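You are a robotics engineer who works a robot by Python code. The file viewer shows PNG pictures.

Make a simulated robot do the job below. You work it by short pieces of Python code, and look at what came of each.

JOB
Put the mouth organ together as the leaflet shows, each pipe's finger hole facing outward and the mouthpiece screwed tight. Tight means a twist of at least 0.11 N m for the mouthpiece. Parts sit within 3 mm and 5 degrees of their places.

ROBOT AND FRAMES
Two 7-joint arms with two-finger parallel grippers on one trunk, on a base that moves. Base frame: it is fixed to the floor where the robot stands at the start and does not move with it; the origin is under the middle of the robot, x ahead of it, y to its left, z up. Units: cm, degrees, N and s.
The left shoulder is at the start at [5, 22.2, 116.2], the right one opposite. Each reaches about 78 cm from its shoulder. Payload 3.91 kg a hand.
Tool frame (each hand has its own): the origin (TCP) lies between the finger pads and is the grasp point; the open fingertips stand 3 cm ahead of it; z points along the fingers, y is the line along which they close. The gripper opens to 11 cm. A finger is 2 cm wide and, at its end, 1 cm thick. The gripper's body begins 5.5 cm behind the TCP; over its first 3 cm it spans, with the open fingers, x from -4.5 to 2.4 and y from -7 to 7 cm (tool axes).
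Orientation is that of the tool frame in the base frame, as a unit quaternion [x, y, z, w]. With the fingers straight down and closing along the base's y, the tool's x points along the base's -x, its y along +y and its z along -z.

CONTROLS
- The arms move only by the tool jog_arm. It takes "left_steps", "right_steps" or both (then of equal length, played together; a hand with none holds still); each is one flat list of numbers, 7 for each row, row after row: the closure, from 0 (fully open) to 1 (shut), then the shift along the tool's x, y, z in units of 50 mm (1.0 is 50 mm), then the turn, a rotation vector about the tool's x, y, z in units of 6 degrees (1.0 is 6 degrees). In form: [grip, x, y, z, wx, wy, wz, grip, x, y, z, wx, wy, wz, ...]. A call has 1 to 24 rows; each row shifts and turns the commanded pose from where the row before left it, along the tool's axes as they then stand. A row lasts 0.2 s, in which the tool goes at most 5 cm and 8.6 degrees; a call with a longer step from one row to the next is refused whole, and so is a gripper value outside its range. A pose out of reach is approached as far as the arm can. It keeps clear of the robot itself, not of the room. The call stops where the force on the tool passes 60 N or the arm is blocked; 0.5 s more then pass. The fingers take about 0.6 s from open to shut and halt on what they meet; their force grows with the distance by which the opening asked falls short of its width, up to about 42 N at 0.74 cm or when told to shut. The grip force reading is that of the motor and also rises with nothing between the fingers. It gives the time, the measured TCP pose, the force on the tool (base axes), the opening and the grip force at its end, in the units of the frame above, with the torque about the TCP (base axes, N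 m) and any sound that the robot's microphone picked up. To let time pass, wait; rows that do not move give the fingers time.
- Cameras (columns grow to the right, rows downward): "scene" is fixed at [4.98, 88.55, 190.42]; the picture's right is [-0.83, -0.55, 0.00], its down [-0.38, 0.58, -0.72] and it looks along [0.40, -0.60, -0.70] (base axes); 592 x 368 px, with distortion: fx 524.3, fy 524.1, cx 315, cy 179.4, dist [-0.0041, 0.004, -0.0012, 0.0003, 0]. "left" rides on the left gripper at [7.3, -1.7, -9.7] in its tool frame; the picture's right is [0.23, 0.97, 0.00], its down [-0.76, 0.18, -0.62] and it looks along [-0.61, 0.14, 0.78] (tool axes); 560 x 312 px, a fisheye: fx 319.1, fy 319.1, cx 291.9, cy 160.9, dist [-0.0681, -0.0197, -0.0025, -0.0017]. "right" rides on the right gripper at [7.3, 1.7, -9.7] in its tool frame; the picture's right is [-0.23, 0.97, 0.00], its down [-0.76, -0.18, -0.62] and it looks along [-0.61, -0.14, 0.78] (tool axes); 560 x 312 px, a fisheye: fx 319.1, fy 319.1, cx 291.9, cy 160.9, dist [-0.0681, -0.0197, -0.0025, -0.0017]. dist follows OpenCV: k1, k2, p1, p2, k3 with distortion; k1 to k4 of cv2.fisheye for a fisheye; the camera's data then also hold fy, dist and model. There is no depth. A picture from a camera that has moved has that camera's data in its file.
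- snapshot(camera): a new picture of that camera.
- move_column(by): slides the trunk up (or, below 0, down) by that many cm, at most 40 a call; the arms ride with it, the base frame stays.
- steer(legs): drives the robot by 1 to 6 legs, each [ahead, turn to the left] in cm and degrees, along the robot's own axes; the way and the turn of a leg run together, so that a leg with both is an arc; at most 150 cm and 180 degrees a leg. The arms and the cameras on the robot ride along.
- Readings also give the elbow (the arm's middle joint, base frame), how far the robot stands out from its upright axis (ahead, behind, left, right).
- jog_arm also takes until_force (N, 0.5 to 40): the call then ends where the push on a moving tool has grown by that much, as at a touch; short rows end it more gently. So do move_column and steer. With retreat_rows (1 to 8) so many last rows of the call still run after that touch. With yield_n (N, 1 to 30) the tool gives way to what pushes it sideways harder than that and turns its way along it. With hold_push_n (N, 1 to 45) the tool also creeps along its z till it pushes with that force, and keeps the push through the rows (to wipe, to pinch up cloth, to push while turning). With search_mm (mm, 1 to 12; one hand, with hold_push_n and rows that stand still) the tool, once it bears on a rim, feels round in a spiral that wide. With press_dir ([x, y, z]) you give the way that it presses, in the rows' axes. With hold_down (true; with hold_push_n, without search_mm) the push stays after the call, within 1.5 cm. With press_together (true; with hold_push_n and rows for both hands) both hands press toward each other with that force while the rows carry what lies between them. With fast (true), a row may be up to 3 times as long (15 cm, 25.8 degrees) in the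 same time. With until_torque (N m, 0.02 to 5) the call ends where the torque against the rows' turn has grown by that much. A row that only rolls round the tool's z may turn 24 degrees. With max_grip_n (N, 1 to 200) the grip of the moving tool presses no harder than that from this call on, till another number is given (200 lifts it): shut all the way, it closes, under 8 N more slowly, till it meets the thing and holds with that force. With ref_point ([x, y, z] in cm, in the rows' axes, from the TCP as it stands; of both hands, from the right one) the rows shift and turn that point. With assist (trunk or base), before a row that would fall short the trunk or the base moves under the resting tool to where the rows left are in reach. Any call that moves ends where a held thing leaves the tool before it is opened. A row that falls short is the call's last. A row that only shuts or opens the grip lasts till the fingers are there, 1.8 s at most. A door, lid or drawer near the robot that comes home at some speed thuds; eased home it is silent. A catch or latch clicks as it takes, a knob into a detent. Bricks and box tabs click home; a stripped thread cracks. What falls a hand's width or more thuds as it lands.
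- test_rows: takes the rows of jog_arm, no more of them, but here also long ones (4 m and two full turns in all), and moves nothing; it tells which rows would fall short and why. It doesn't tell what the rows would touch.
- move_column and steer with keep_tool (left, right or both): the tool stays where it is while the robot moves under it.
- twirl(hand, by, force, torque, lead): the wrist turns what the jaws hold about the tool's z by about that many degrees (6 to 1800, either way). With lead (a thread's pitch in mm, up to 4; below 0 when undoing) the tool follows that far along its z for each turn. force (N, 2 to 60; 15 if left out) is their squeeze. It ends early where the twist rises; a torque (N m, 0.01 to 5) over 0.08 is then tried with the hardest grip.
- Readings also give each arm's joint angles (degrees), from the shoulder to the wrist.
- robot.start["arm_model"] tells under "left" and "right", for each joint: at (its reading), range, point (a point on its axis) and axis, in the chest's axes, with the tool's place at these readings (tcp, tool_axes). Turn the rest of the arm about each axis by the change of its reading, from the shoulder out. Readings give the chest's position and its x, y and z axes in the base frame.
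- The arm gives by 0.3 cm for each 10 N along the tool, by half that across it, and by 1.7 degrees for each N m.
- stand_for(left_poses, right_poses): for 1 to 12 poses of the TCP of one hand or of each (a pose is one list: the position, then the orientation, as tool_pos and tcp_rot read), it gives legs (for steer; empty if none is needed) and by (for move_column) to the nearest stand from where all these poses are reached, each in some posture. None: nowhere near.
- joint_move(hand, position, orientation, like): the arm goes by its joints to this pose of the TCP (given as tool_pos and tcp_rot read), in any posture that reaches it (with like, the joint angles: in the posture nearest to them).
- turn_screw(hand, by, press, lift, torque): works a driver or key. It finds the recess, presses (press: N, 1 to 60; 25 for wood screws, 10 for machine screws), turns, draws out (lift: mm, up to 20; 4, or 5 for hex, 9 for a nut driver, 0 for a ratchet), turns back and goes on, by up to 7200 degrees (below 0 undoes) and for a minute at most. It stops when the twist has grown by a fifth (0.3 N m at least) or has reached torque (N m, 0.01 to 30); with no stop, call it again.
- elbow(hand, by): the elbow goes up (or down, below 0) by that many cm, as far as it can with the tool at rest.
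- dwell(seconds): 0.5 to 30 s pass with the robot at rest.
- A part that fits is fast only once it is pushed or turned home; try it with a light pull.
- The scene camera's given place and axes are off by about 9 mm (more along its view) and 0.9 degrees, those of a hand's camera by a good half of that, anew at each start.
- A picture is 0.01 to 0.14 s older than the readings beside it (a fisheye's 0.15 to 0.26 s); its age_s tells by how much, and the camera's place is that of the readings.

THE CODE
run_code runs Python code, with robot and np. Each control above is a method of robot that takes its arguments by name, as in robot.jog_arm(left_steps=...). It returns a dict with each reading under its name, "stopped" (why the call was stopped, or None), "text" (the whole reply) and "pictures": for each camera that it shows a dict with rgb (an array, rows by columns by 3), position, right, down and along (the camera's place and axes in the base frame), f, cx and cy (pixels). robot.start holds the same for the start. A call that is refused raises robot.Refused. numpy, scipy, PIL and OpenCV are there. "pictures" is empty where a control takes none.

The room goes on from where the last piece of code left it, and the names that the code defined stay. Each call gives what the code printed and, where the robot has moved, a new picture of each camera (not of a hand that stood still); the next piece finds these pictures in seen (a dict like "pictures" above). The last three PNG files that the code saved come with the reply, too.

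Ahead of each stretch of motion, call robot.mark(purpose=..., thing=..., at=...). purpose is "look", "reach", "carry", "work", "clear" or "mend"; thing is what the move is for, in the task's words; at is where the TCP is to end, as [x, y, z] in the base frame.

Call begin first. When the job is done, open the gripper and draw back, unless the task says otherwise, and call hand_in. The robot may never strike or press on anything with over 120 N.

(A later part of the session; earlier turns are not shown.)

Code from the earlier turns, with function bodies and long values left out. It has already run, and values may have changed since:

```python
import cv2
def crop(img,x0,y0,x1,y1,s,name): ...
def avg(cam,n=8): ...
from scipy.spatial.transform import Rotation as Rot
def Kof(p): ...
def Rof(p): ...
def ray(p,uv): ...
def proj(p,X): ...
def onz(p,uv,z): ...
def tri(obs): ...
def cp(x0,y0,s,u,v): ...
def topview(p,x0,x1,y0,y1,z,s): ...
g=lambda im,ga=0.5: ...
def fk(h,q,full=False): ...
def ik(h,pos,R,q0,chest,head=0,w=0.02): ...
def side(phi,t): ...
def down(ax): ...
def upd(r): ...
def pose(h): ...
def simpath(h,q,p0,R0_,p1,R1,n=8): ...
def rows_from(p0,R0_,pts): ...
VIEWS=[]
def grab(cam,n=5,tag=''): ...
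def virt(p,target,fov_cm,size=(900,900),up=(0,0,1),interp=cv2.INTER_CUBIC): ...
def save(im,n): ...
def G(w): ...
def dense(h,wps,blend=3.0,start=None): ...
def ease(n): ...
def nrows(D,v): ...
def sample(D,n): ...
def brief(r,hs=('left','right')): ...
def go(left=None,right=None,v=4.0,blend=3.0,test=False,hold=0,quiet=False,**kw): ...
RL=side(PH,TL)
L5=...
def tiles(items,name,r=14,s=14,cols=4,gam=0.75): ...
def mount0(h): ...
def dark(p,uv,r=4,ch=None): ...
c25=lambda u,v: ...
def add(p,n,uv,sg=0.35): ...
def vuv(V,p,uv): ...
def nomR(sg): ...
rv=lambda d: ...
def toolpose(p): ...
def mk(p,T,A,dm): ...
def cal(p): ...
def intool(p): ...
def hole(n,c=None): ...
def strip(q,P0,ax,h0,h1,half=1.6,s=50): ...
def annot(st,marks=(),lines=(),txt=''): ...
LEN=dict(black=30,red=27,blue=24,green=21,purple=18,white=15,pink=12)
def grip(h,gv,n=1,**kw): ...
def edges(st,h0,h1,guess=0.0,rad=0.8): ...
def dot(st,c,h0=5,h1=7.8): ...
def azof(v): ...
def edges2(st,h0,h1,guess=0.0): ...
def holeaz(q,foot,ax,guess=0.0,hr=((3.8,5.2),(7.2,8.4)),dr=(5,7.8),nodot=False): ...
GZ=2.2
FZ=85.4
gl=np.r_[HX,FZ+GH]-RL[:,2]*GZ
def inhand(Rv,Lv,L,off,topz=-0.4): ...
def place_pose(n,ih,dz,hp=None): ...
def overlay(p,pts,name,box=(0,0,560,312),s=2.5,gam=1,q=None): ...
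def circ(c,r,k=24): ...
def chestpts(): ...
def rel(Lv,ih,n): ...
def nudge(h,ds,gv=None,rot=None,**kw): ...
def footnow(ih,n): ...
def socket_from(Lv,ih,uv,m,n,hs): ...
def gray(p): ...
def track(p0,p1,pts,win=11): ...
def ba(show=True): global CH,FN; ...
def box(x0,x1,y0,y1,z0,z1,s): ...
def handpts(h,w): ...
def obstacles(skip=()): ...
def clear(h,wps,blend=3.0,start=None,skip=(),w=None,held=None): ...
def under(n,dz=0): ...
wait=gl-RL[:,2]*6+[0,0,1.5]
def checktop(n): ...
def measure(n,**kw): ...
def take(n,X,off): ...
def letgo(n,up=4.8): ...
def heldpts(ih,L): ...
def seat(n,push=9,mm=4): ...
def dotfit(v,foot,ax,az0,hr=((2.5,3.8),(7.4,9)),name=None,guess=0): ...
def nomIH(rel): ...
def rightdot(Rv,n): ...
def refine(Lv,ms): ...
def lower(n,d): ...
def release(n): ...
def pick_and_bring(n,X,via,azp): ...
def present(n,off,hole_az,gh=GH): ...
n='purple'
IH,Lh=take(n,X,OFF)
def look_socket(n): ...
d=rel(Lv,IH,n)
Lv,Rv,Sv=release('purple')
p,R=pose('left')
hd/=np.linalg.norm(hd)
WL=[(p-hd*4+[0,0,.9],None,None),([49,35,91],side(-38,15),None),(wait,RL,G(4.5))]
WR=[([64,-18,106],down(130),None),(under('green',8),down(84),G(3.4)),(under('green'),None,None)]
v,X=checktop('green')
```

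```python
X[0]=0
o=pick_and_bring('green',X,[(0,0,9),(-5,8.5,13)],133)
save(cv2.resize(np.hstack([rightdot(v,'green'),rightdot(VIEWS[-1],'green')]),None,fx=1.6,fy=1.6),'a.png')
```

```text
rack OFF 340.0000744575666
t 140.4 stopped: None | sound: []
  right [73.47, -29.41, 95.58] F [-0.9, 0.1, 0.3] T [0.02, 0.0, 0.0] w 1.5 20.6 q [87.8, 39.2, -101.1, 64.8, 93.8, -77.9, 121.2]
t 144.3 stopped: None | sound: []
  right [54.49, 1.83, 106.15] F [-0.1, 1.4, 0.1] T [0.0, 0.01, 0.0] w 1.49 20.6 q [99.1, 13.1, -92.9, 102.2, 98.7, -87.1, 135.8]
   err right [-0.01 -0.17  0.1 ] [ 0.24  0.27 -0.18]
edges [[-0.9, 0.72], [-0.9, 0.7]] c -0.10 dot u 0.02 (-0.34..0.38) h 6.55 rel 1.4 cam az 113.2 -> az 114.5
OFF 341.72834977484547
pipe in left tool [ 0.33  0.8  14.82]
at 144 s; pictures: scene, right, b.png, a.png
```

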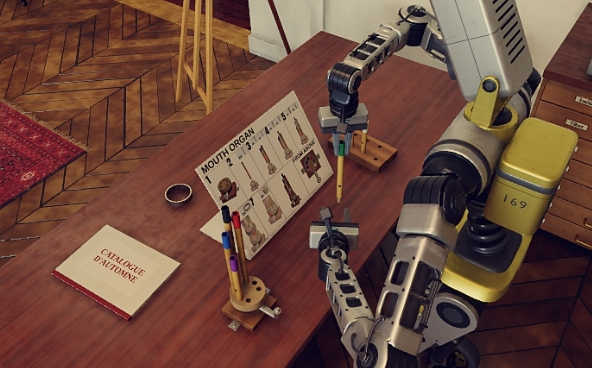

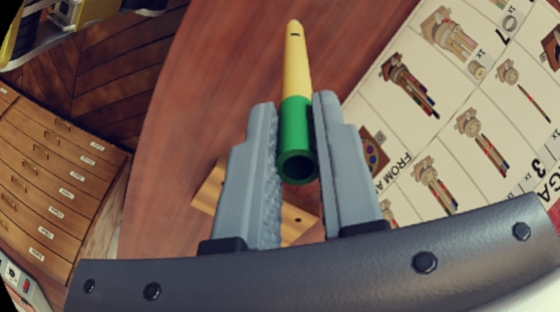

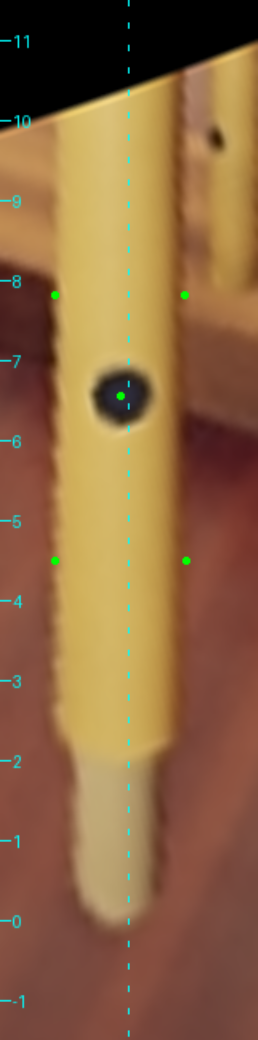

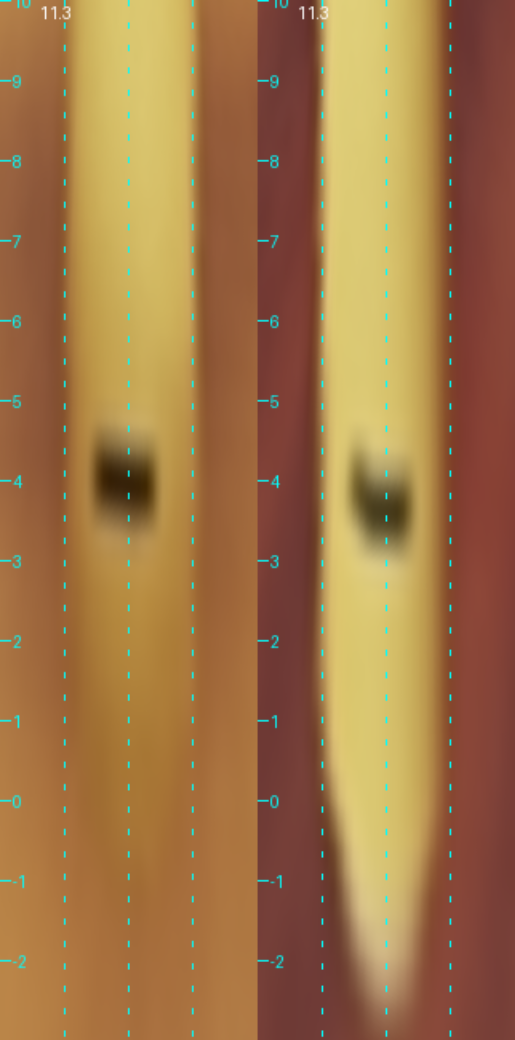

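```python
n='green'; OFF=342.3
X,Lv,Rv=present(n,OFF,190)
assert abs(X[1])<.5 and abs(X[2]-GZ)<.5
IH,Lh=take(n,X,OFF); IH['foot']+=0.2*IH['ax']
letgo(n)
pp,Rp=place_pose(n,IH,0.6); hd=np.r_[Rp[:2,2],0]; hd/=np.linalg.norm(hd); print(pp,azof(hd))
W=[([51.5,24,91.8],side(-10,15),None),(pp-hd*4+[0,0,2.2],Rp,None),(pp+[0,0,1.2],None,None),(pp,None,None)]
clear('left',W,blend=2,held=heldpts(IH,LEN[n])); go(left=W,test=True)
```

```text
t 148.5 stopped: None | sound: []
  left [50.93, 9.96, 91.94] F [0.3, -0.3, -0.2] T [-0.02, 0.01, -0.02] w 3.53 0.1 q [-3.4, 57.6, -41.9, 123.0, -70.5, 9.0, -74.4]
  right [52.21, 8.13, 106.13] F [0.4, -0.1, 0.4] T [0.0, 0.04, -0.03] w 1.49 20.4 q [96.6, 0.8, -90.3, 95.5, 96.6, -89.5, 66.7]
   err left [-0.01  0.12 -0.03] [-0.03  0.11  0.19]
   err right [0.21 0.13 0.08] [-0.36  0.03  0.07]
edges [[-0.81, 0.84], [-0.79, 0.84]] c 0.00 dot u -0.00 (-0.00..-0.00) h 6.00 rel -0.1 cam az 110.3 -> az 110.2
edges [[-0.8, 0.84], [-0.79, 0.84]] az 191.0 rel 80.7 h 6.46 score 0.22
OFF 343.2294002164829
pipe in left tool [ 0.14 -0.15  2.3 ]
t 149.8 stopped: None | sound: []
  left [51.13, 9.77, 91.84] F [0.2, 0.1, 1.4] T [0.0, 0.02, 0.03] w 1.45 30.2 q [-2.8, 57.6, -42.2, 122.8, -70.7, 8.9, -74.0]
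  right [52.19, 8.17, 106.18] F [0.2, -1.0, 0.4] T [-0.05, 0.06, -0.06] w 1.49 19.5 q [96.6, 0.7, -90.2, 95.4, 96.6, -89.6, 66.8]
foot [-5.62  0.    3.65] tilt 15.416660179266396 hole az now 190.00878070099736
t 151.3 stopped: None | sound: []
  left [51.12, 9.76, 91.83] F [0.2, -0.4, -0.1] T [-0.01, -0.02, -0.01] w 1.45 31.3 q [-2.9, 57.6, -42.2, 122.8, -70.7, 8.9, -74.0]
  right [52.16, 8.09, 110.93] F [-0.9, 0.7, 0.3] T [0.0, -0.01, 0.04] w 3.48 0.1 q [100.7, 0.5, -85.3, 93.4, 101.0, -94.4, 65.8]
[57.15 33.43 88.59] 19.586758993445866
clearance [((0.42, 1.0), ('finger', 'red')), ((0.5, 1.0), ('held', 'chest')), ((0.53, 1.0), ('held', 'red')), ((1.65, 1.0), ('finger', 'black')), ((2.3, 1.0), ('finger', 'blue')), ((2.35, 1.0), ('held', 'black'))]
14 rows; every row is in reach
at 151 s; pictures: scene, right, left, b.png
```

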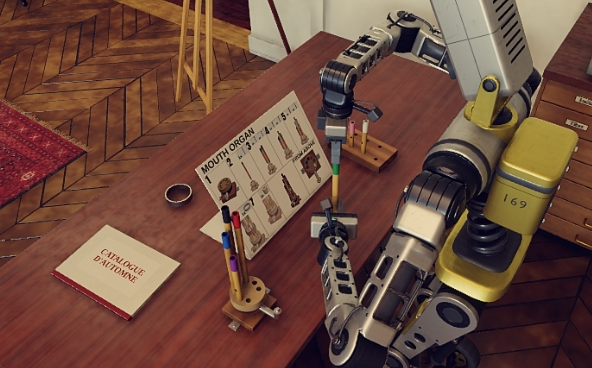

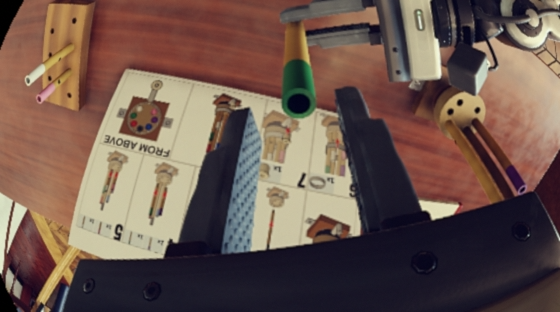

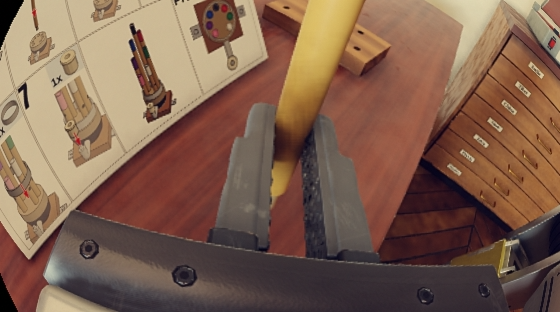

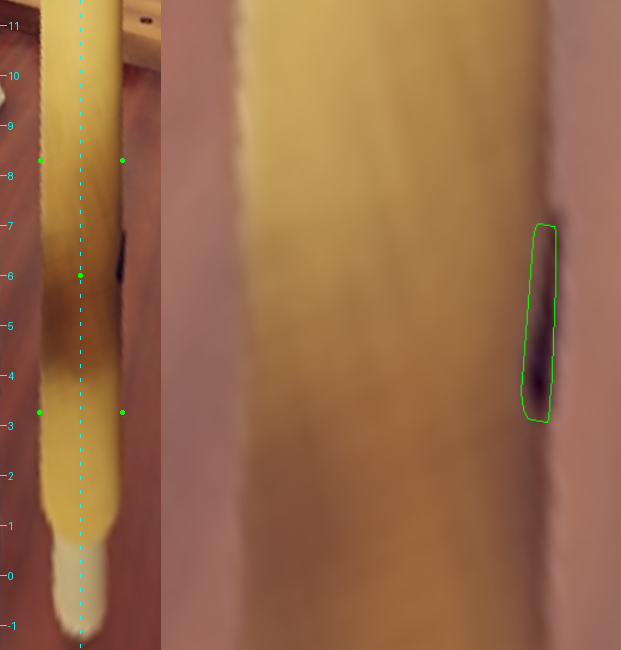

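```python
robot.mark(purpose='carry',thing='green pipe',at=(pp-[0,0,2.6]).tolist())
r=go(left=W,blend=2,v=3.0)
d,Lv,Rv,Sv=look_socket(n)
```

```text
t 155.6 stopped: None | sound: []
  left [57.22, 33.45, 88.82] F [-0.3, -0.5, -0.1] T [-0.03, 0.02, 0.02] w 1.45 30.6 q [-19.7, 48.8, -25.3, 119.0, -49.8, -56.3, -83.5]
   err left [0.07 0.02 0.23] [-0.3  -0.3  -0.31]
foot - socket [ 0.12 -0.03  0.74] lean [-0.28  0.36] hole az err -0.2771333876772035
at 156 s; pictures: scene, left, a.png, b.png
```

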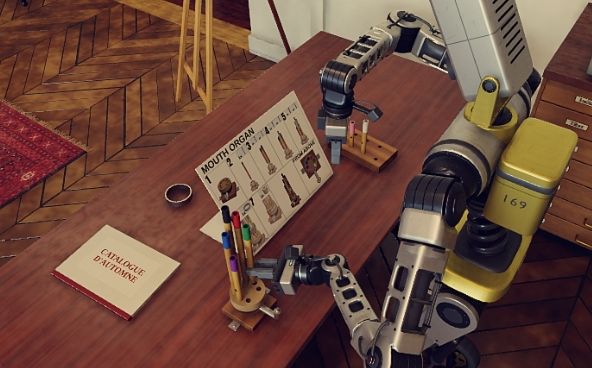

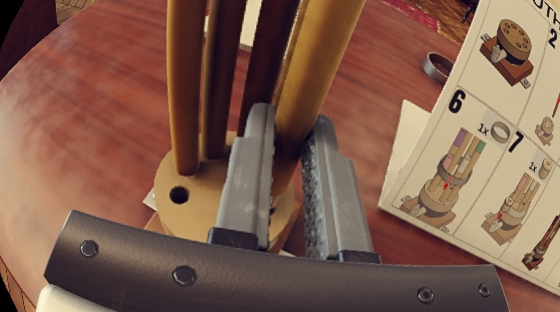

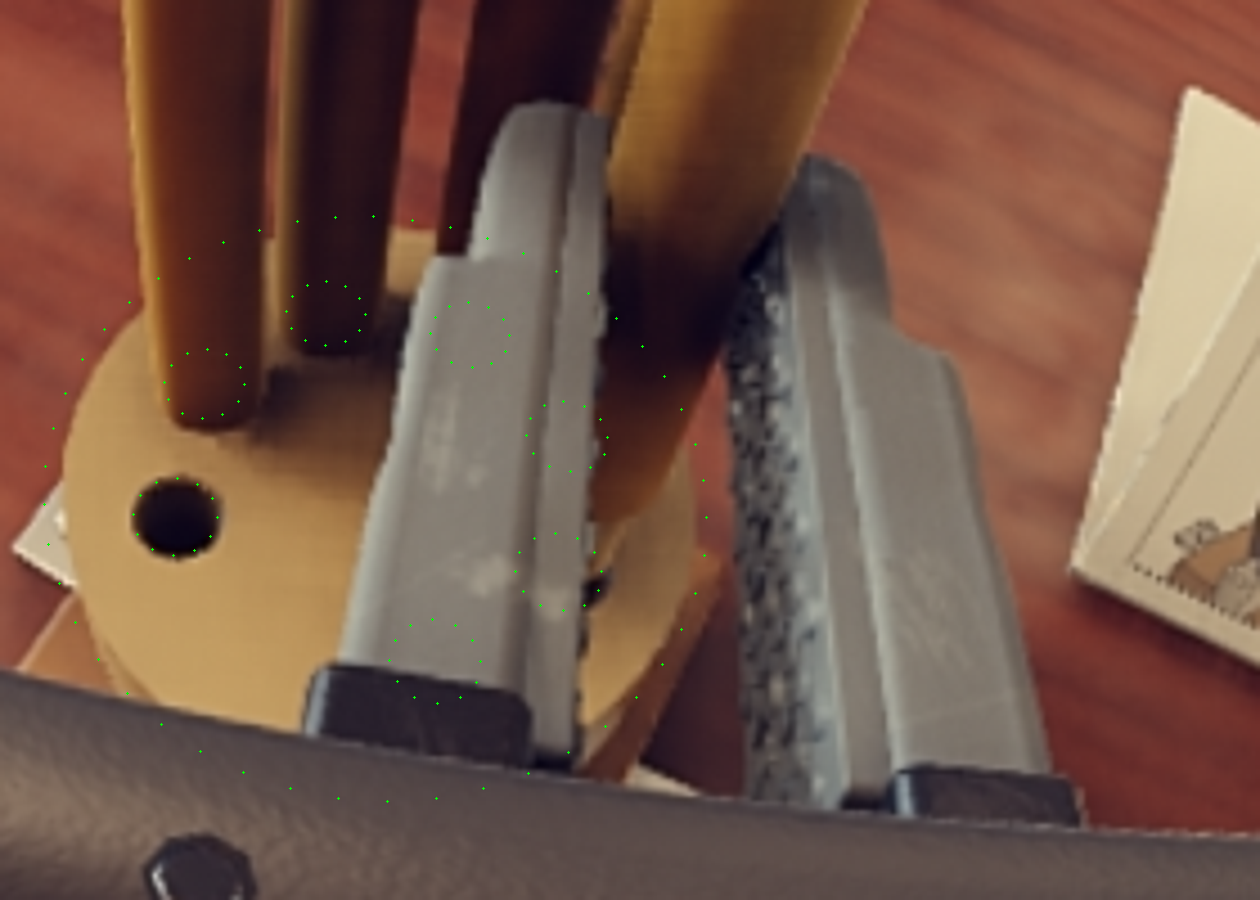

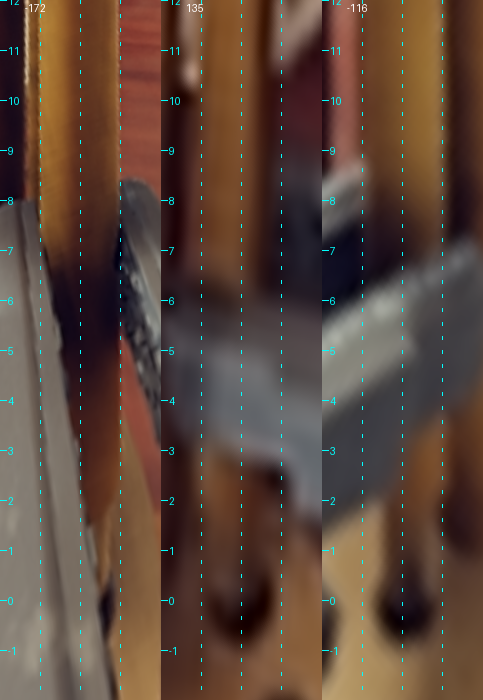

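```python
refine(Lv,['pink'])
d=rel(Lv,IH,n)
f=lower(n,d)
```

```text
pink [0.54 0.55]; [ 0.01  0.04  0.02  0.01 -0.   -0.  ]
foot - socket [0.12 0.01 0.76] lean [-0.28  0.34] hole az err -0.2784608100683885
t 158.2 stopped: stopped in row 10 (left hand): the force on the tool changed by as much as was asked; the commanded pose now lies on the row's line, as far along as the tool got | sound: []
  left [57.08, 33.41, 86.16] F [-0.2, 0.4, 0.5] T [-0.01, -0.01, 0.02] w 1.45 31.0 q [-19.2, 46.1, -26.9, 114.0, -54.2, -54.2, -80.3]
   foot-socket [-0.04 -0.06 -1.82] lean [-0.3  0.3]
at 158 s; pictures: scene, left
```

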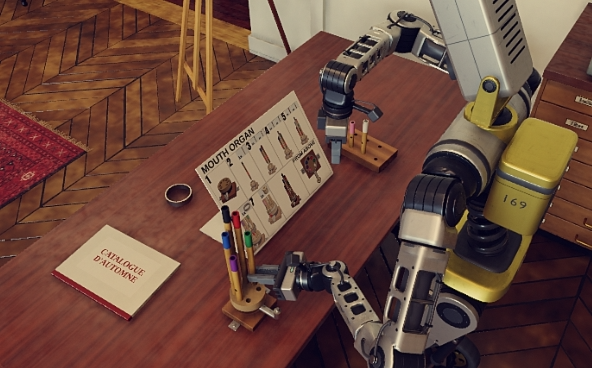

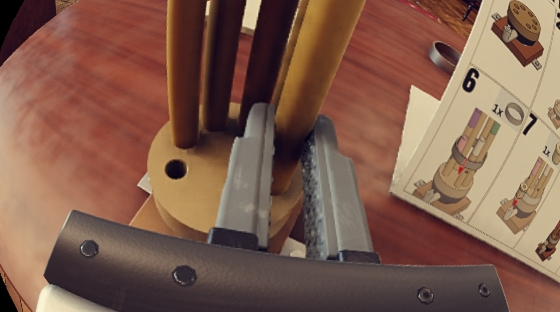

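```python
Lv,Rv,Sv=release('green'); LGRN=Lv
p,R=pose('left'); hd=np.r_[R[:2,2],0]; hd/=np.linalg.norm(hd)
WL=[(p-hd*4+[0,0,.9],None,None),([50,24,91.5],side(-12,15),None),(wait,RL,G(4.5))]
clear('left',WL)
WR=[([60,-14,104],down(275),None),(under('pink',10),down(333),G(3.4)),(under('pink'),None,None)]
clear('right',WR)
go(left=WL,right=WR,test=True)
q=intool(L5)
for uv in [(471,325),(503,320),(591,246),(385,535),(980,418),(945,402),(1057,636)]:
    dd=ray(q,c25(*uv)); print(q['position']+dd*(1-q['position'][0])/dd[0])
```

```text
t 158.9 stopped: None | sound: []
  left [57.08, 33.41, 86.16] F [-1.0, -0.5, -0.2] T [0.01, -0.02, -0.02] w 3.25 0.0 q [-19.2, 46.1, -26.9, 114.0, -54.2, -54.2, -80.3]
code20:8: RuntimeWarning: invalid value encountered in scalar divide
  k=(np.abs(us-us[i])<0.12)&(dd>dd[i]*.4); out.append((us[k]*dd[k]).sum()/dd[k].sum())
edges [[-0.74, 0.85], [-0.74, 0.83]] az -89.0 rel 83.0 h 6.58 score 0.19
clearance [((0.77, 0.01), ('finger', 'green')), ((1.03, 0.0), ('finger', 'red')), ((1.62, 0.0), ('body', 'stud')), ((1.71, 0.0), ('finger', 'black')), ((1.91, 0.0), ('finger', 'blue')), ((1.99, 0.0), ('finger', 'purple'))]
clearance [((5.29, 1.0), ('body', 'leaflet')), ((8.0, 0.91), ('finger', 'leaflet')), ((9.66, 1.0), ('finger', 'table')), ((12.3, 0.81), ('cam', 'leaflet')), ((17.78, 0.0), ('body', 'green')), ((18.16, 1.0), ('body', 'table'))]
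22 rows; every row is in reach
[ 1.   -3.93 -0.05]
[ 1.   -3.5   0.22]
[ 1.   -2.56  2.93]
[ 1.   -3.92 -4.12]
[1.   3.98 0.  ]
[1.   3.4  0.25]
[ 1.    4.02 -4.25]
at 159 s; pictures: scene, left, a.png, b.png
```

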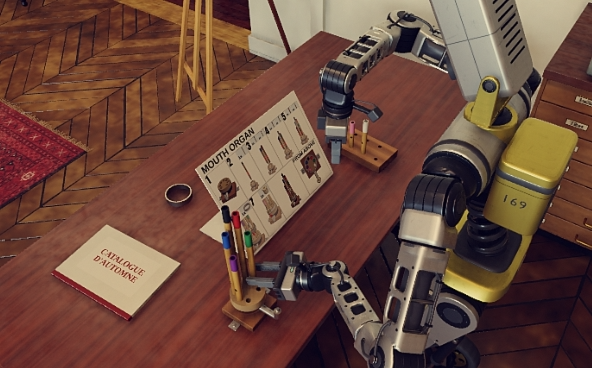

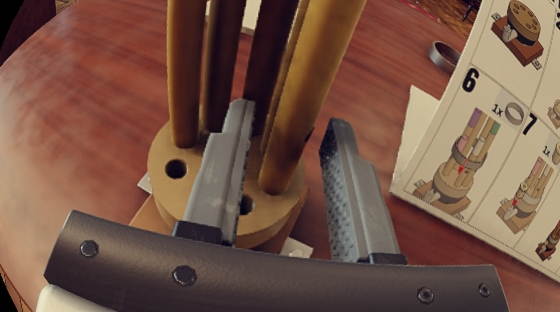

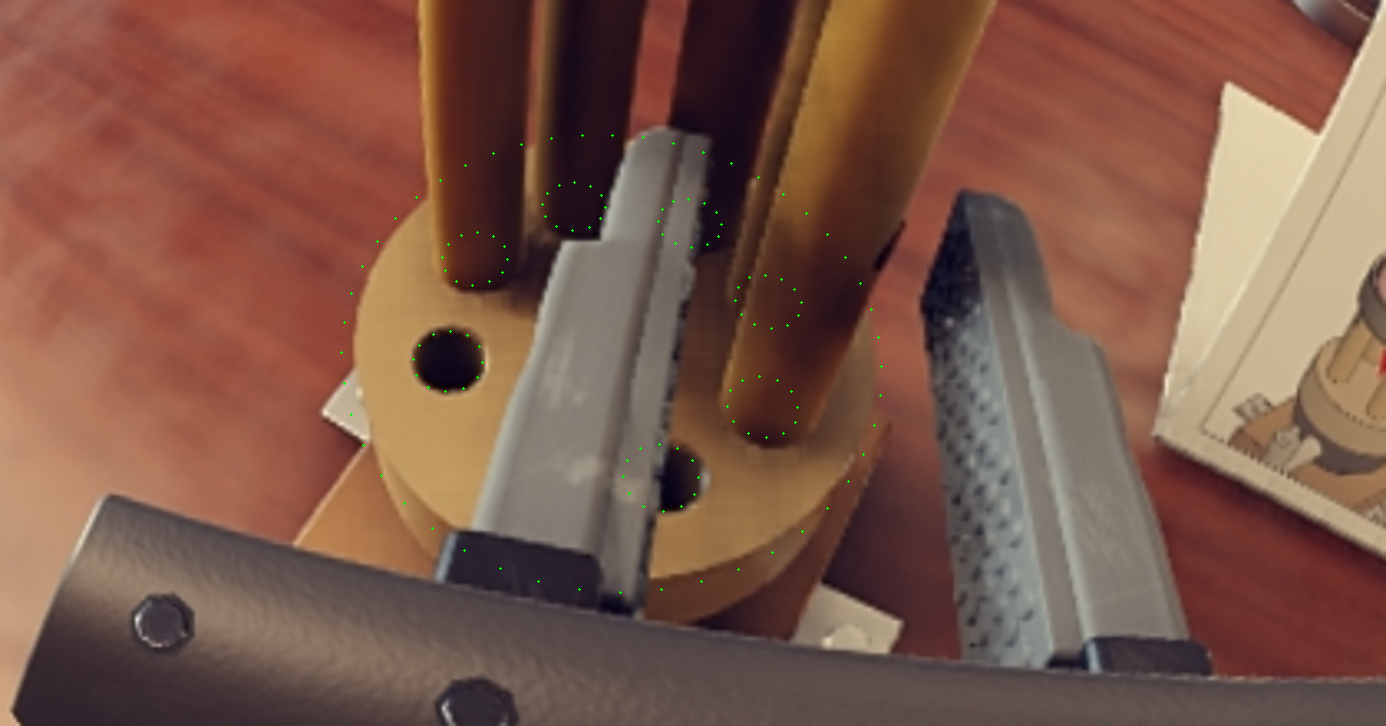

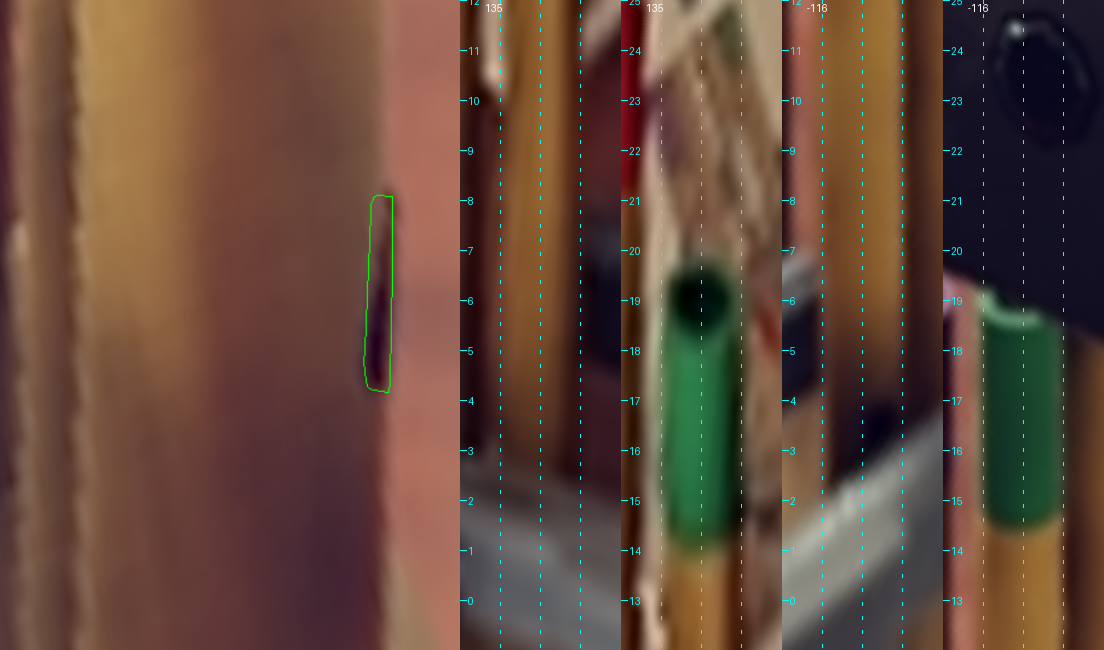

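```python
def handpts(h,w):
    sg=-1 if h=='left' else 1; w=w/2; parts={}
    parts['finger']=np.vstack([box(-1,1,w,w+1,0,3,.25),box(-1,1,-w-1,-w,0,3,.25),box(-1,1,w,w+1.55,-5.5,.3,.4),box(-1,1,-w-1.55,-w,-5.5,.3,.4)])
    parts['body']=np.vstack([box(-4.5,2.4,-7.2,7.2,-8.5,-5.5,.7),box(-4.5,3.5,-7,7,-13,-8.5,1.2),box(-4.5,4.5,-4.5,4.5,-23.5,-13,1.5)])
    parts['cam']=box(5.6,10.2,sg*1.7-2.3,sg*1.7+2.3,-13.3,-8.3,.8)
    return parts
robot.mark(purpose='reach',thing='pink pipe',at=under('pink').tolist())
r=go(left=WL,right=WR,v=3.7)
v,X=checktop('pink')
```

```text
t 164.5 stopped: None | sound: []
  left [48.25, 14.86, 94.95] F [-0.2, -0.1, 0.5] T [0.0, -0.02, 0.01] w 4.28 0.0 q [5.9, 79.1, -57.3, 130.1, -141.0, -12.6, 4.7]
  right [68.63, -29.19, 86.73] F [0.6, 0.5, -0.2] T [-0.01, -0.01, 0.02] w 3.48 0.1 q [73.3, 44.6, -94.3, 74.6, 82.6, -71.7, -121.3]
   err left [ 0.21  0.   -0.07] [0.08 0.21 0.56]
   err right [ 0.04 -0.19  0.07] [ 0.11  0.45 -0.29]
top in tool [-0.11 -0.18 -0.35] [293.44 168.37]
at 165 s; pictures: scene, right, left
```

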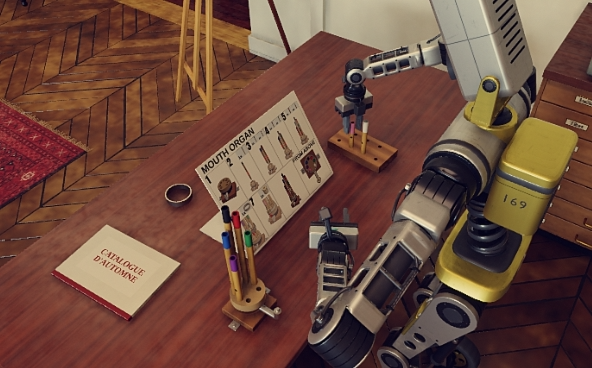

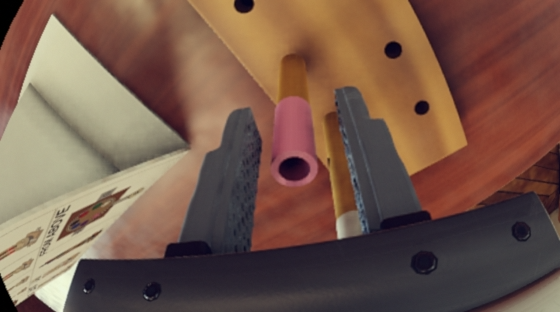

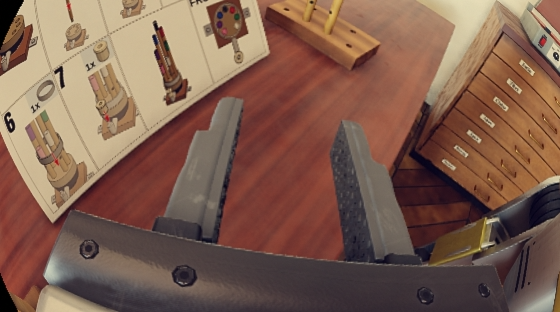

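```python
o=pick_and_bring('pink',X,[(0,0,8)],320)
```

```text
rack OFF 137.7948968509818
t 166.1 stopped: None | sound: []
  right [68.58, -28.7, 86.76] F [0.7, 0.3, 0.2] T [0.0, 0.0, 0.01] w 1.48 20.5 q [73.3, 44.4, -94.2, 74.9, 82.5, -71.8, -121.1]
t 169.5 stopped: None | sound: []
  right [54.45, 1.83, 96.98] F [0.0, 0.0, -0.6] T [0.0, -0.05, 0.0] w 1.47 20.8 q [82.3, 12.4, -92.6, 101.5, 81.5, -87.5, -50.8]
   err right [-0.05 -0.17 -0.07] [-0.23 -0.28  0.12]
edges [[-0.9, 0.72], [-0.9, 0.72]] c -0.10 dot u -0.21 (-0.54..0.12) h 6.26 rel -14.4 cam az 112.5 -> az 98.1
OFF 138.04761071430144
pipe in left tool [ 0.17  1.12 14.78]
at 170 s; pictures: scene, right, b.png
```

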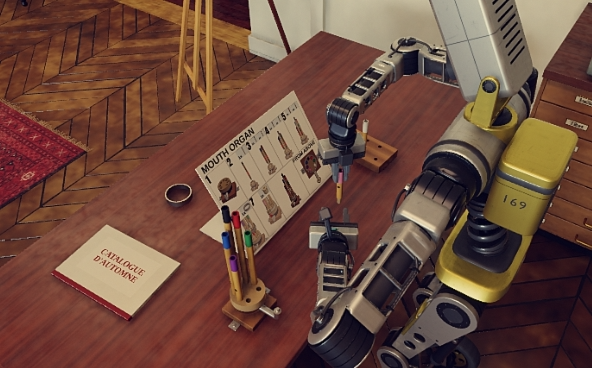

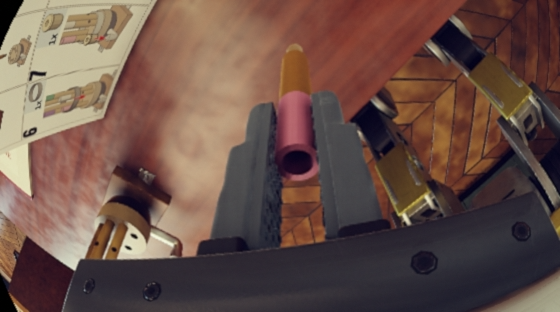

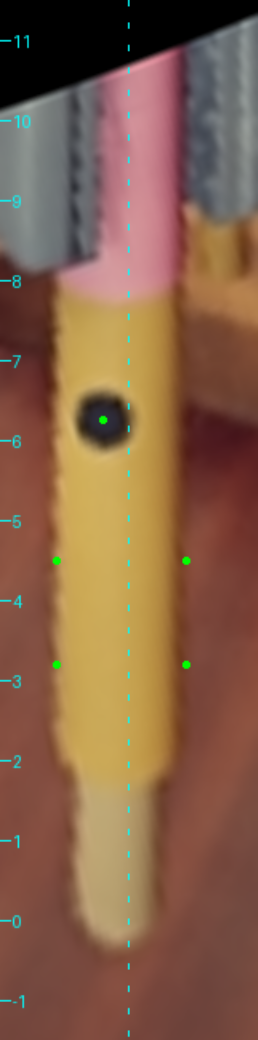

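```python
from scipy.spatial import cKDTree
def handhand(WL,WR):
    DL=dense('left',WL); DR=dense('right',WR); best={}
    for s in np.linspace(0,1,15):
        P={}
        for h,D in (('left',DL),('right',DR)):
            d=D[int(round(s*(len(D)-1)))]; R=Rot.from_quat(d[3:7]).as_matrix()
            P[h]={k:d[:3]+v@R.T for k,v in handpts(h,max(11*(1-d[7]),1.6)).items()}
        for a,A_ in P['left'].items():
            t=cKDTree(A_)
            for b,B_ in P['right'].items(): best[(a,b)]=min(best.get((a,b),99),round(t.query(B_)[0].min(),2))
    print(sorted((v,k) for k,v in best.items())[:4]); return min(best.values())
n='pink'; OFF=138.1
assert handhand([(gl,RL,G(3.6))],[([52,8,FZ+11.65],down(55-OFF),None)])>0.9
X,Lv,Rv=present(n,OFF,55)
assert abs(X[1])<.5 and abs(X[2]-GZ)<.5
IH,Lh=take(n,X,OFF)
letgo(n)
pp,Rp=place_pose(n,IH,0.6); hd=np.r_[Rp[:2,2],0]; hd/=np.linalg.norm(hd); print(pp,azof(hd))
W=[([50.5,26,91.8],side(-10,15),None),(pp-hd*3.8+[0,0,2.2],Rp,None),(pp+[0,0,1.2],None,None),(pp,None,None)]
clear('left',W,blend=2,held=heldpts(IH,LEN[n])); go(left=W,test=True); handhand(W,[(pose('right')[0],None,None)])
```

```text
[(np.float64(1.23), ('finger', 'finger')), (np.float64(2.19), ('cam', 'body')), (np.float64(5.08), ('body', 'finger')), (np.float64(5.58), ('body', 'body'))]
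t 171.9 stopped: None | sound: []
  left [50.77, 9.65, 91.99] F [0.0, 0.5, 0.0] T [0.01, 0.0, 0.05] w 3.69 0.1 q [12.6, 64.0, -61.7, 123.7, -144.1, -3.6, 4.1]
  right [52.13, 8.18, 97.03] F [-0.4, 0.9, 0.3] T [0.01, -0.03, 0.01] w 1.47 19.9 q [79.3, 0.8, -90.0, 94.9, 79.3, -90.8, -2.7]
   err left [-0.17 -0.19  0.02] [-0.14  0.01 -0.18]
   err right [ 0.13  0.18 -0.02] [-0.16 -0.01 -0.25]
edges [[-0.69, 0.9], [-0.68, 0.88]] c 0.13 dot u -0.13 (-0.13..-0.13) h 6.00 rel -8.1 cam az 110.7 -> az 102.6
edges [[-0.68, 0.89], [-0.69, 0.88]] az 53.0 rel -57.8 h 6.78 score 0.32
OFF 136.3663804419328
pipe in left tool [-0.13 -0.3   2.09]
t 173.3 stopped: None | sound: []
  left [51.02, 10.12, 91.9] F [-0.9, -0.6, -0.4] T [-0.05, -0.03, -0.02] w 1.45 31.1 q [14.1, 64.7, -63.0, 123.2, -143.9, -4.4, 4.6]
  right [52.16, 8.15, 97.03] F [0.9, 2.0, -0.6] T [0.07, -0.02, 0.01] w 1.47 20.6 q [79.3, 0.8, -90.0, 94.9, 79.2, -90.8, -2.7]
foot [-5.79  0.    3.83] tilt 15.15778023807509 hole az now 54.73921981445618
t 174.8 stopped: None | sound: []
  left [51.04, 10.12, 91.93] F [0.1, 0.2, -0.7] T [-0.01, 0.01, 0.05] w 1.45 31.0 q [14.1, 64.6, -63.0, 123.1, -143.9, -4.4, 4.6]
  right [52.25, 8.14, 102.02] F [0.2, -0.2, 0.2] T [0.03, -0.03, 0.0] w 3.47 0.1 q [84.0, 0.7, -85.7, 95.9, 84.4, -94.8, -2.0]
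[55.07 38.18 88.99] 19.586484485594394
clearance [((0.5, 1.0), ('held', 'chest')), ((0.53, 1.0), ('held', 'purple')), ((0.54, 1.0), ('finger', 'purple')), ((1.93, 1.0), ('finger', 'blue')), ((2.35, 1.0), ('held', 'blue')), ((2.49, 1.0), ('finger', 'black'))]
14 rows; every row is in reach
[(np.float64(4.24), ('cam', 'body')), (np.float64(5.8), ('cam', 'finger')), (np.float64(5.92), ('finger', 'finger')), (np.float64(6.02), ('body', 'finger'))]
at 175 s; pictures: scene, right, left, b.png
```

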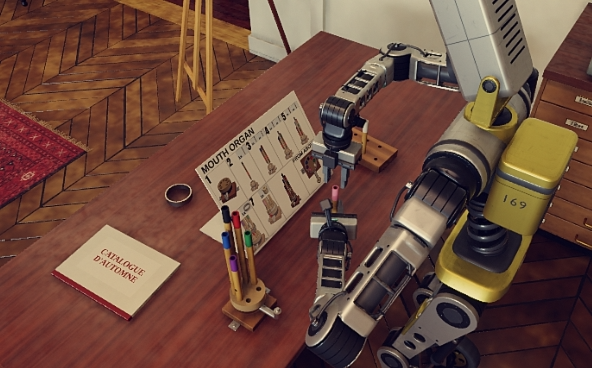

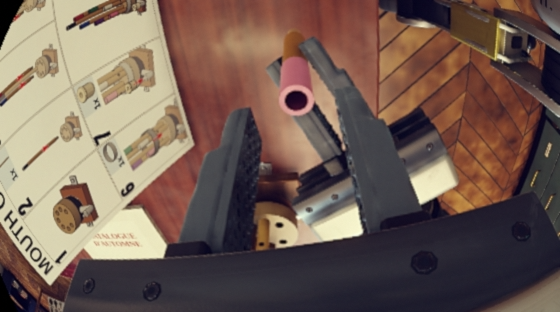

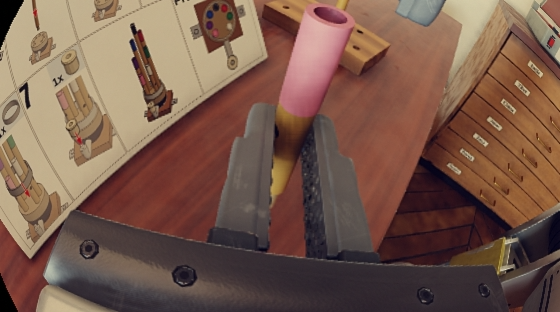

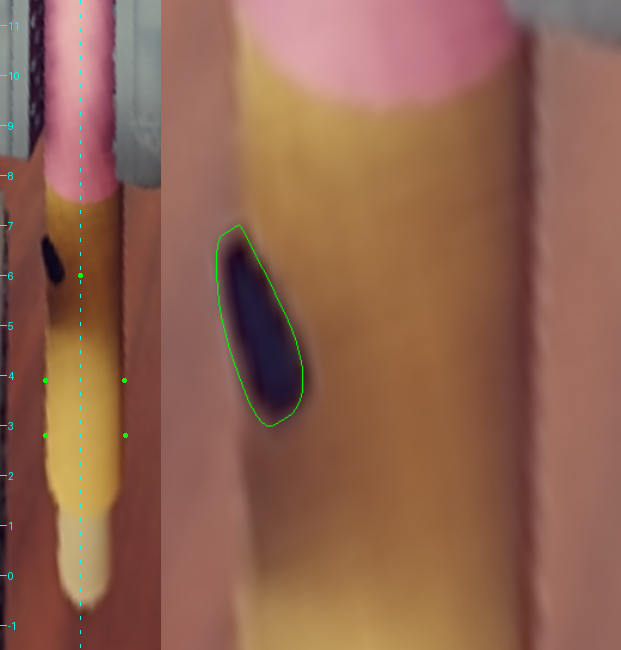

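```python
La=grab('left',8); Ra=grab('right')
ul=dark(La,(329,15),20); ur=dark(Ra,(296,99),16); print(ul,ur)
Xt,e=tri([(cal(La),ul),(cal(Ra),ur)]); T,A=toolpose(La); print(A.T@(Xt-T),e,'model',IH['foot']+12*IH['ax'])
def ringpts(ih,h,r_=.8,k=24):
    e1=ih['hd']; e2=np.cross(ih['ax'],e1); a=np.linspace(0,2*np.pi,k,endpoint=False)
    return ih['foot']+ih['ax']*h+r_*(np.outer(np.cos(a),e1)+np.outer(np.sin(a),e2))
overlay(La,np.vstack([ringpts(IH,h) for h in (2,8,12)]),'a.png',box=(240,0,380,220),s=6,q=intool(La))
overlay(Ra,np.vstack([T+ringpts(IH,12)@A.T,T+np.array([[1,y,z] for y in(-1.8,-.85,.85,1.8) for z in (3,.2)])@A.T]),'b.png',box=(250,20,370,130),s=8)
```

```text
[329.26  15.19] [295.77 100.02]
[ 5.87 -0.05  0.75] [array([-0.8, -0.5]), array([ 0.6, -0.3])] model [5.79 0.   0.69]
at 175 s; pictures: a.png, b.png
```

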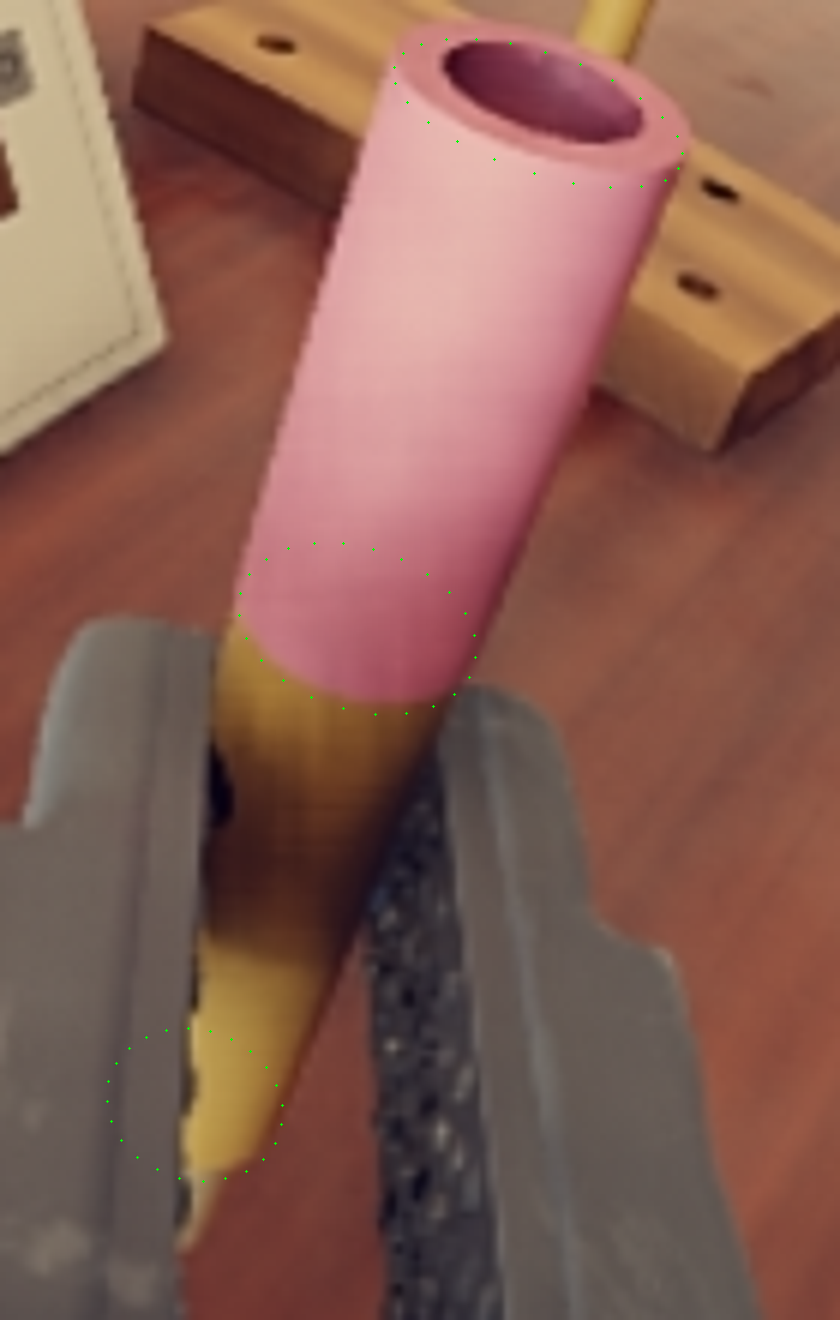

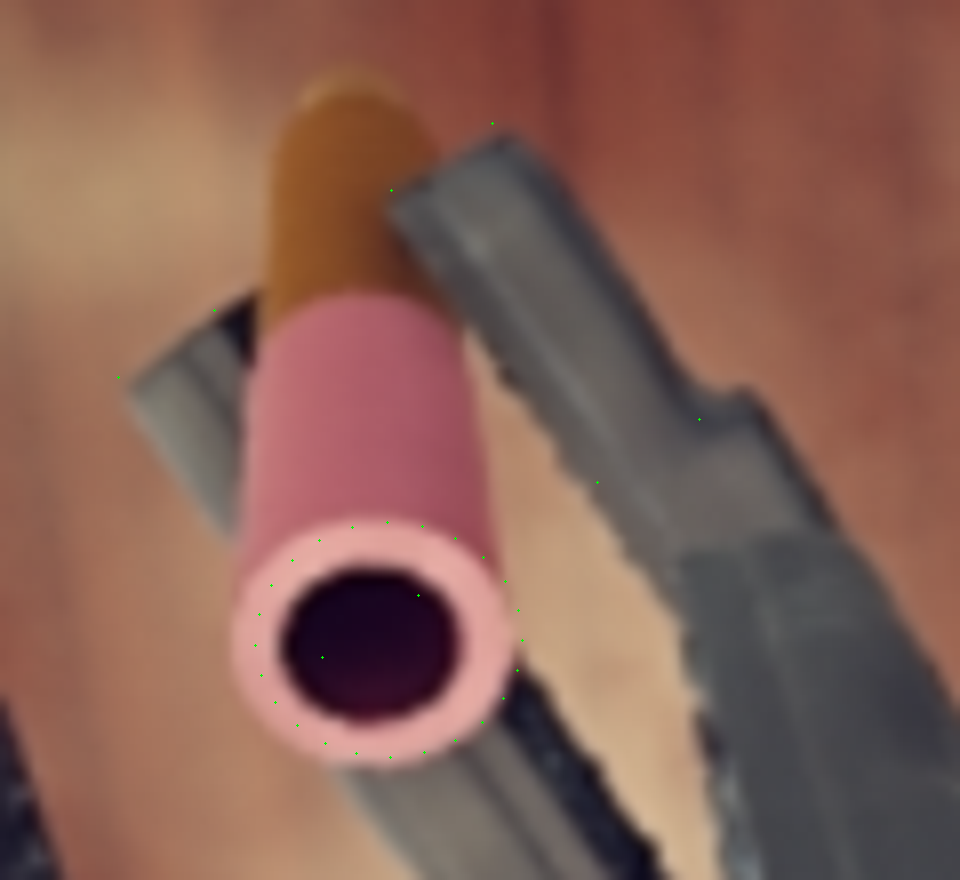

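```python
IH['foot']=IH['foot']+[0.06,0,0.1]
pp,Rp=place_pose(n,IH,0.6)
W=[([50.5,26,91.8],side(-10,15),None),(pp-hd*3.8+[0,0,2.2],Rp,None),(pp+[0,0,1.2],None,None),(pp,None,None)]
robot.mark(purpose='carry',thing='pink pipe',at=(pp-[0,0,2.6]).tolist())
r=go(left=W,blend=2,v=3.0)
d,Lv,Rv,Sv=look_socket(n)
```

```text
t 179.7 stopped: None | sound: []
  left [55.17, 37.98, 88.9] F [0.8, -0.1, -0.1] T [-0.01, 0.03, 0.03] w 1.45 30.7 q [-8.4, 71.2, -48.0, 119.2, -48.5, -67.1, -60.5]
   err left [ 0.21 -0.17 -0.06] [-0.1  -0.26 -0.28]
foot - socket [ 0.25 -0.18  0.54] lean [-0.26  0.07] hole az err -0.2894353487964809
at 180 s; pictures: scene, left, a.png, b.png
```

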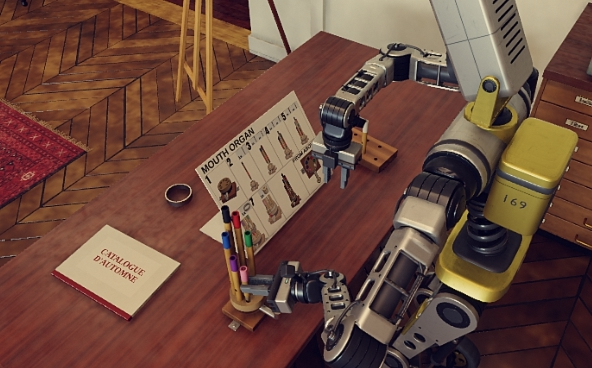

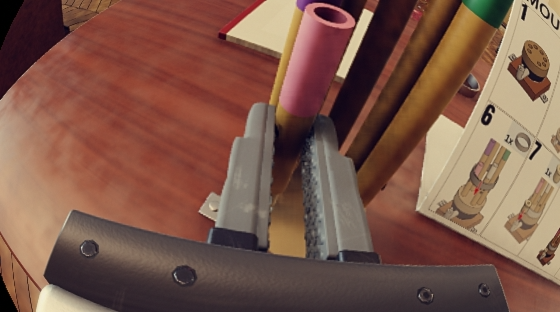

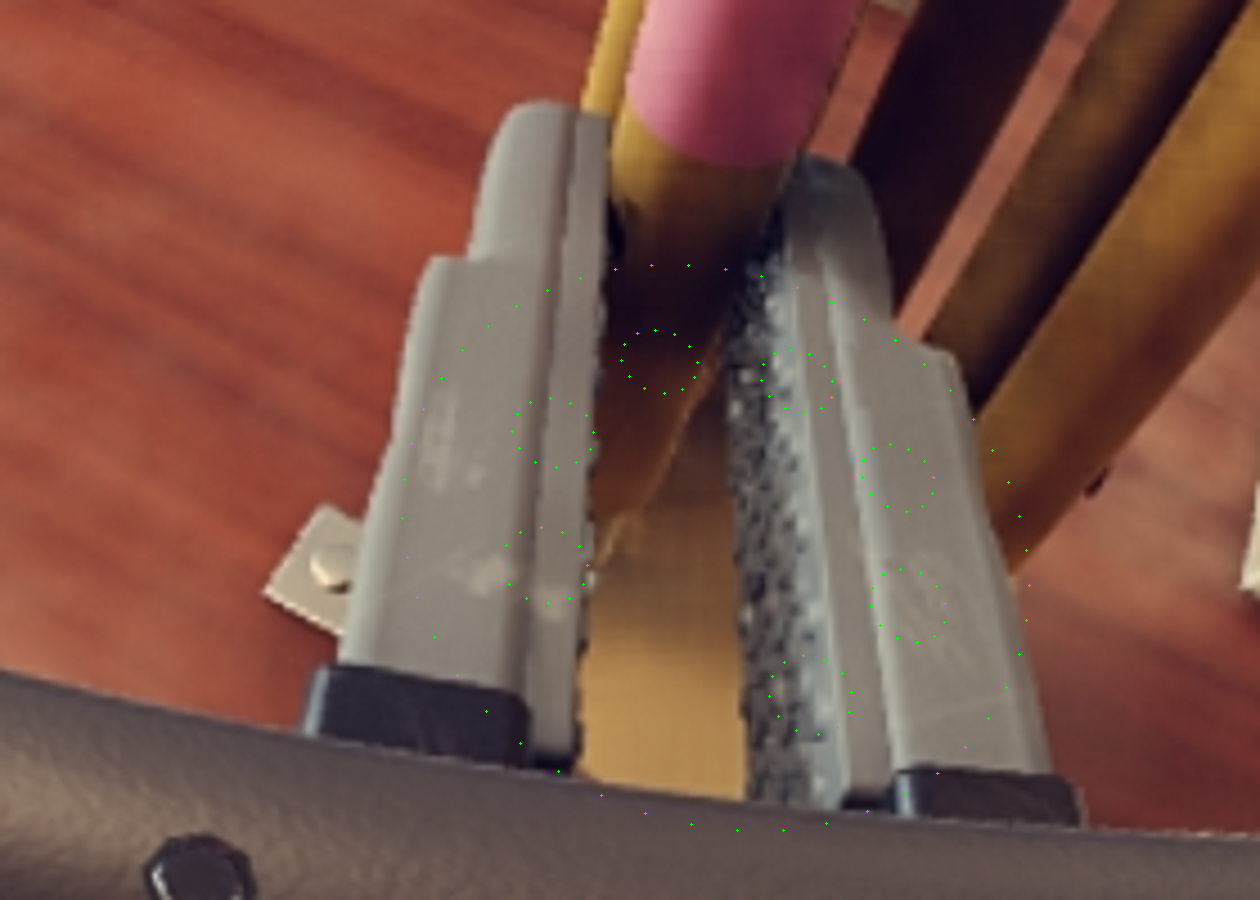

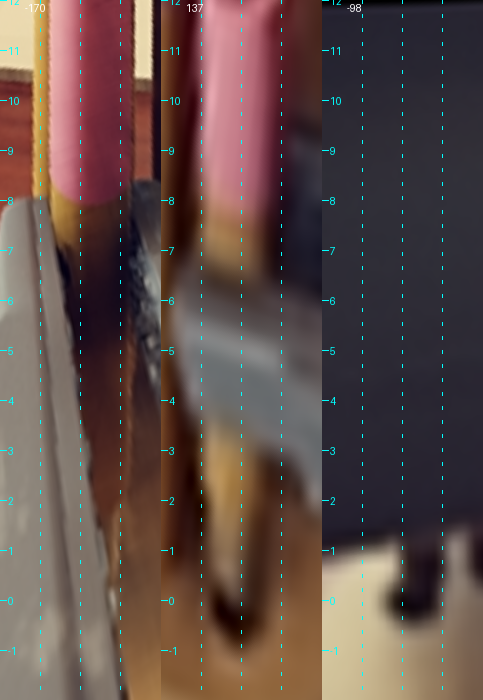

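```python
f=lower(n,d)
```

```text
t 182.4 stopped: stopped in row 10 (left hand): the force on the tool changed by as much as was asked; the commanded pose now lies on the row's line, as far along as the tool got | sound: []
  left [54.96, 38.25, 86.36] F [2.0, -1.2, 0.3] T [-0.05, -0.09, -0.04] w 1.45 30.8 q [-8.8, 67.7, -49.1, 114.2, -52.3, -65.5, -58.0]
   foot-socket [ 0.03  0.06 -1.99] lean [-0.28  0.21]
at 182 s; pictures: scene, left
```

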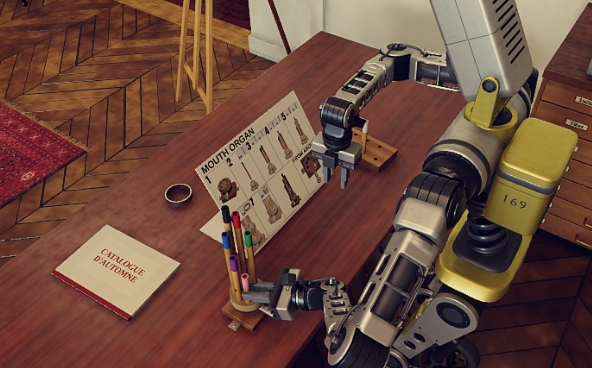

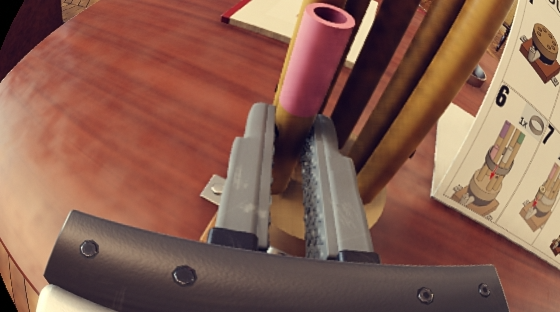

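```python
Lv,Rv,Sv=release('pink'); LPNK=Lv
p,R=pose('left'); hd=np.r_[R[:2,2],0]; hd/=np.linalg.norm(hd)
WL=[(p-hd*4+[0,0,1.2],None,None),([49.5,26,91.5],side(-12,15),None),(wait,RL,G(4.5))]
clear('left',WL)
WR=[([60,-18,100],down(135),None),(under('white',8),down(92),G(3.4)),(under('white'),None,None)]
handhand(WL,WR)
go(left=WL,right=WR,test=True)
```

```text
t 183.2 stopped: None | sound: []
  left [54.85, 38.22, 86.37] F [0.7, -0.5, 1.2] T [0.02, 0.02, -0.01] w 3.25 0.0 q [-8.9, 67.5, -49.1, 114.3, -52.2, -66.2, -58.2]
edges [[-0.76, 0.8], [-0.99, 0.62]] az 146.0 rel -43.1 h 6.78 score 0.20
clearance [((0.67, 0.02), ('finger', 'pink')), ((1.26, 0.0), ('finger', 'purple')), ((1.83, 0.0), ('body', 'stud')), ((1.86, 0.0), ('finger', 'green')), ((2.12, 0.0), ('finger', 'blue')), ((2.22, 0.0), ('finger', 'red'))]
[(np.float64(20.04), ('body', 'finger')), (np.float64(20.23), ('body', 'body')), (np.float64(23.54), ('cam', 'body')), (np.float64(25.69), ('cam', 'finger'))]
30 rows; every row is in reach
at 183 s; pictures: scene, left, a.png, b.png
```

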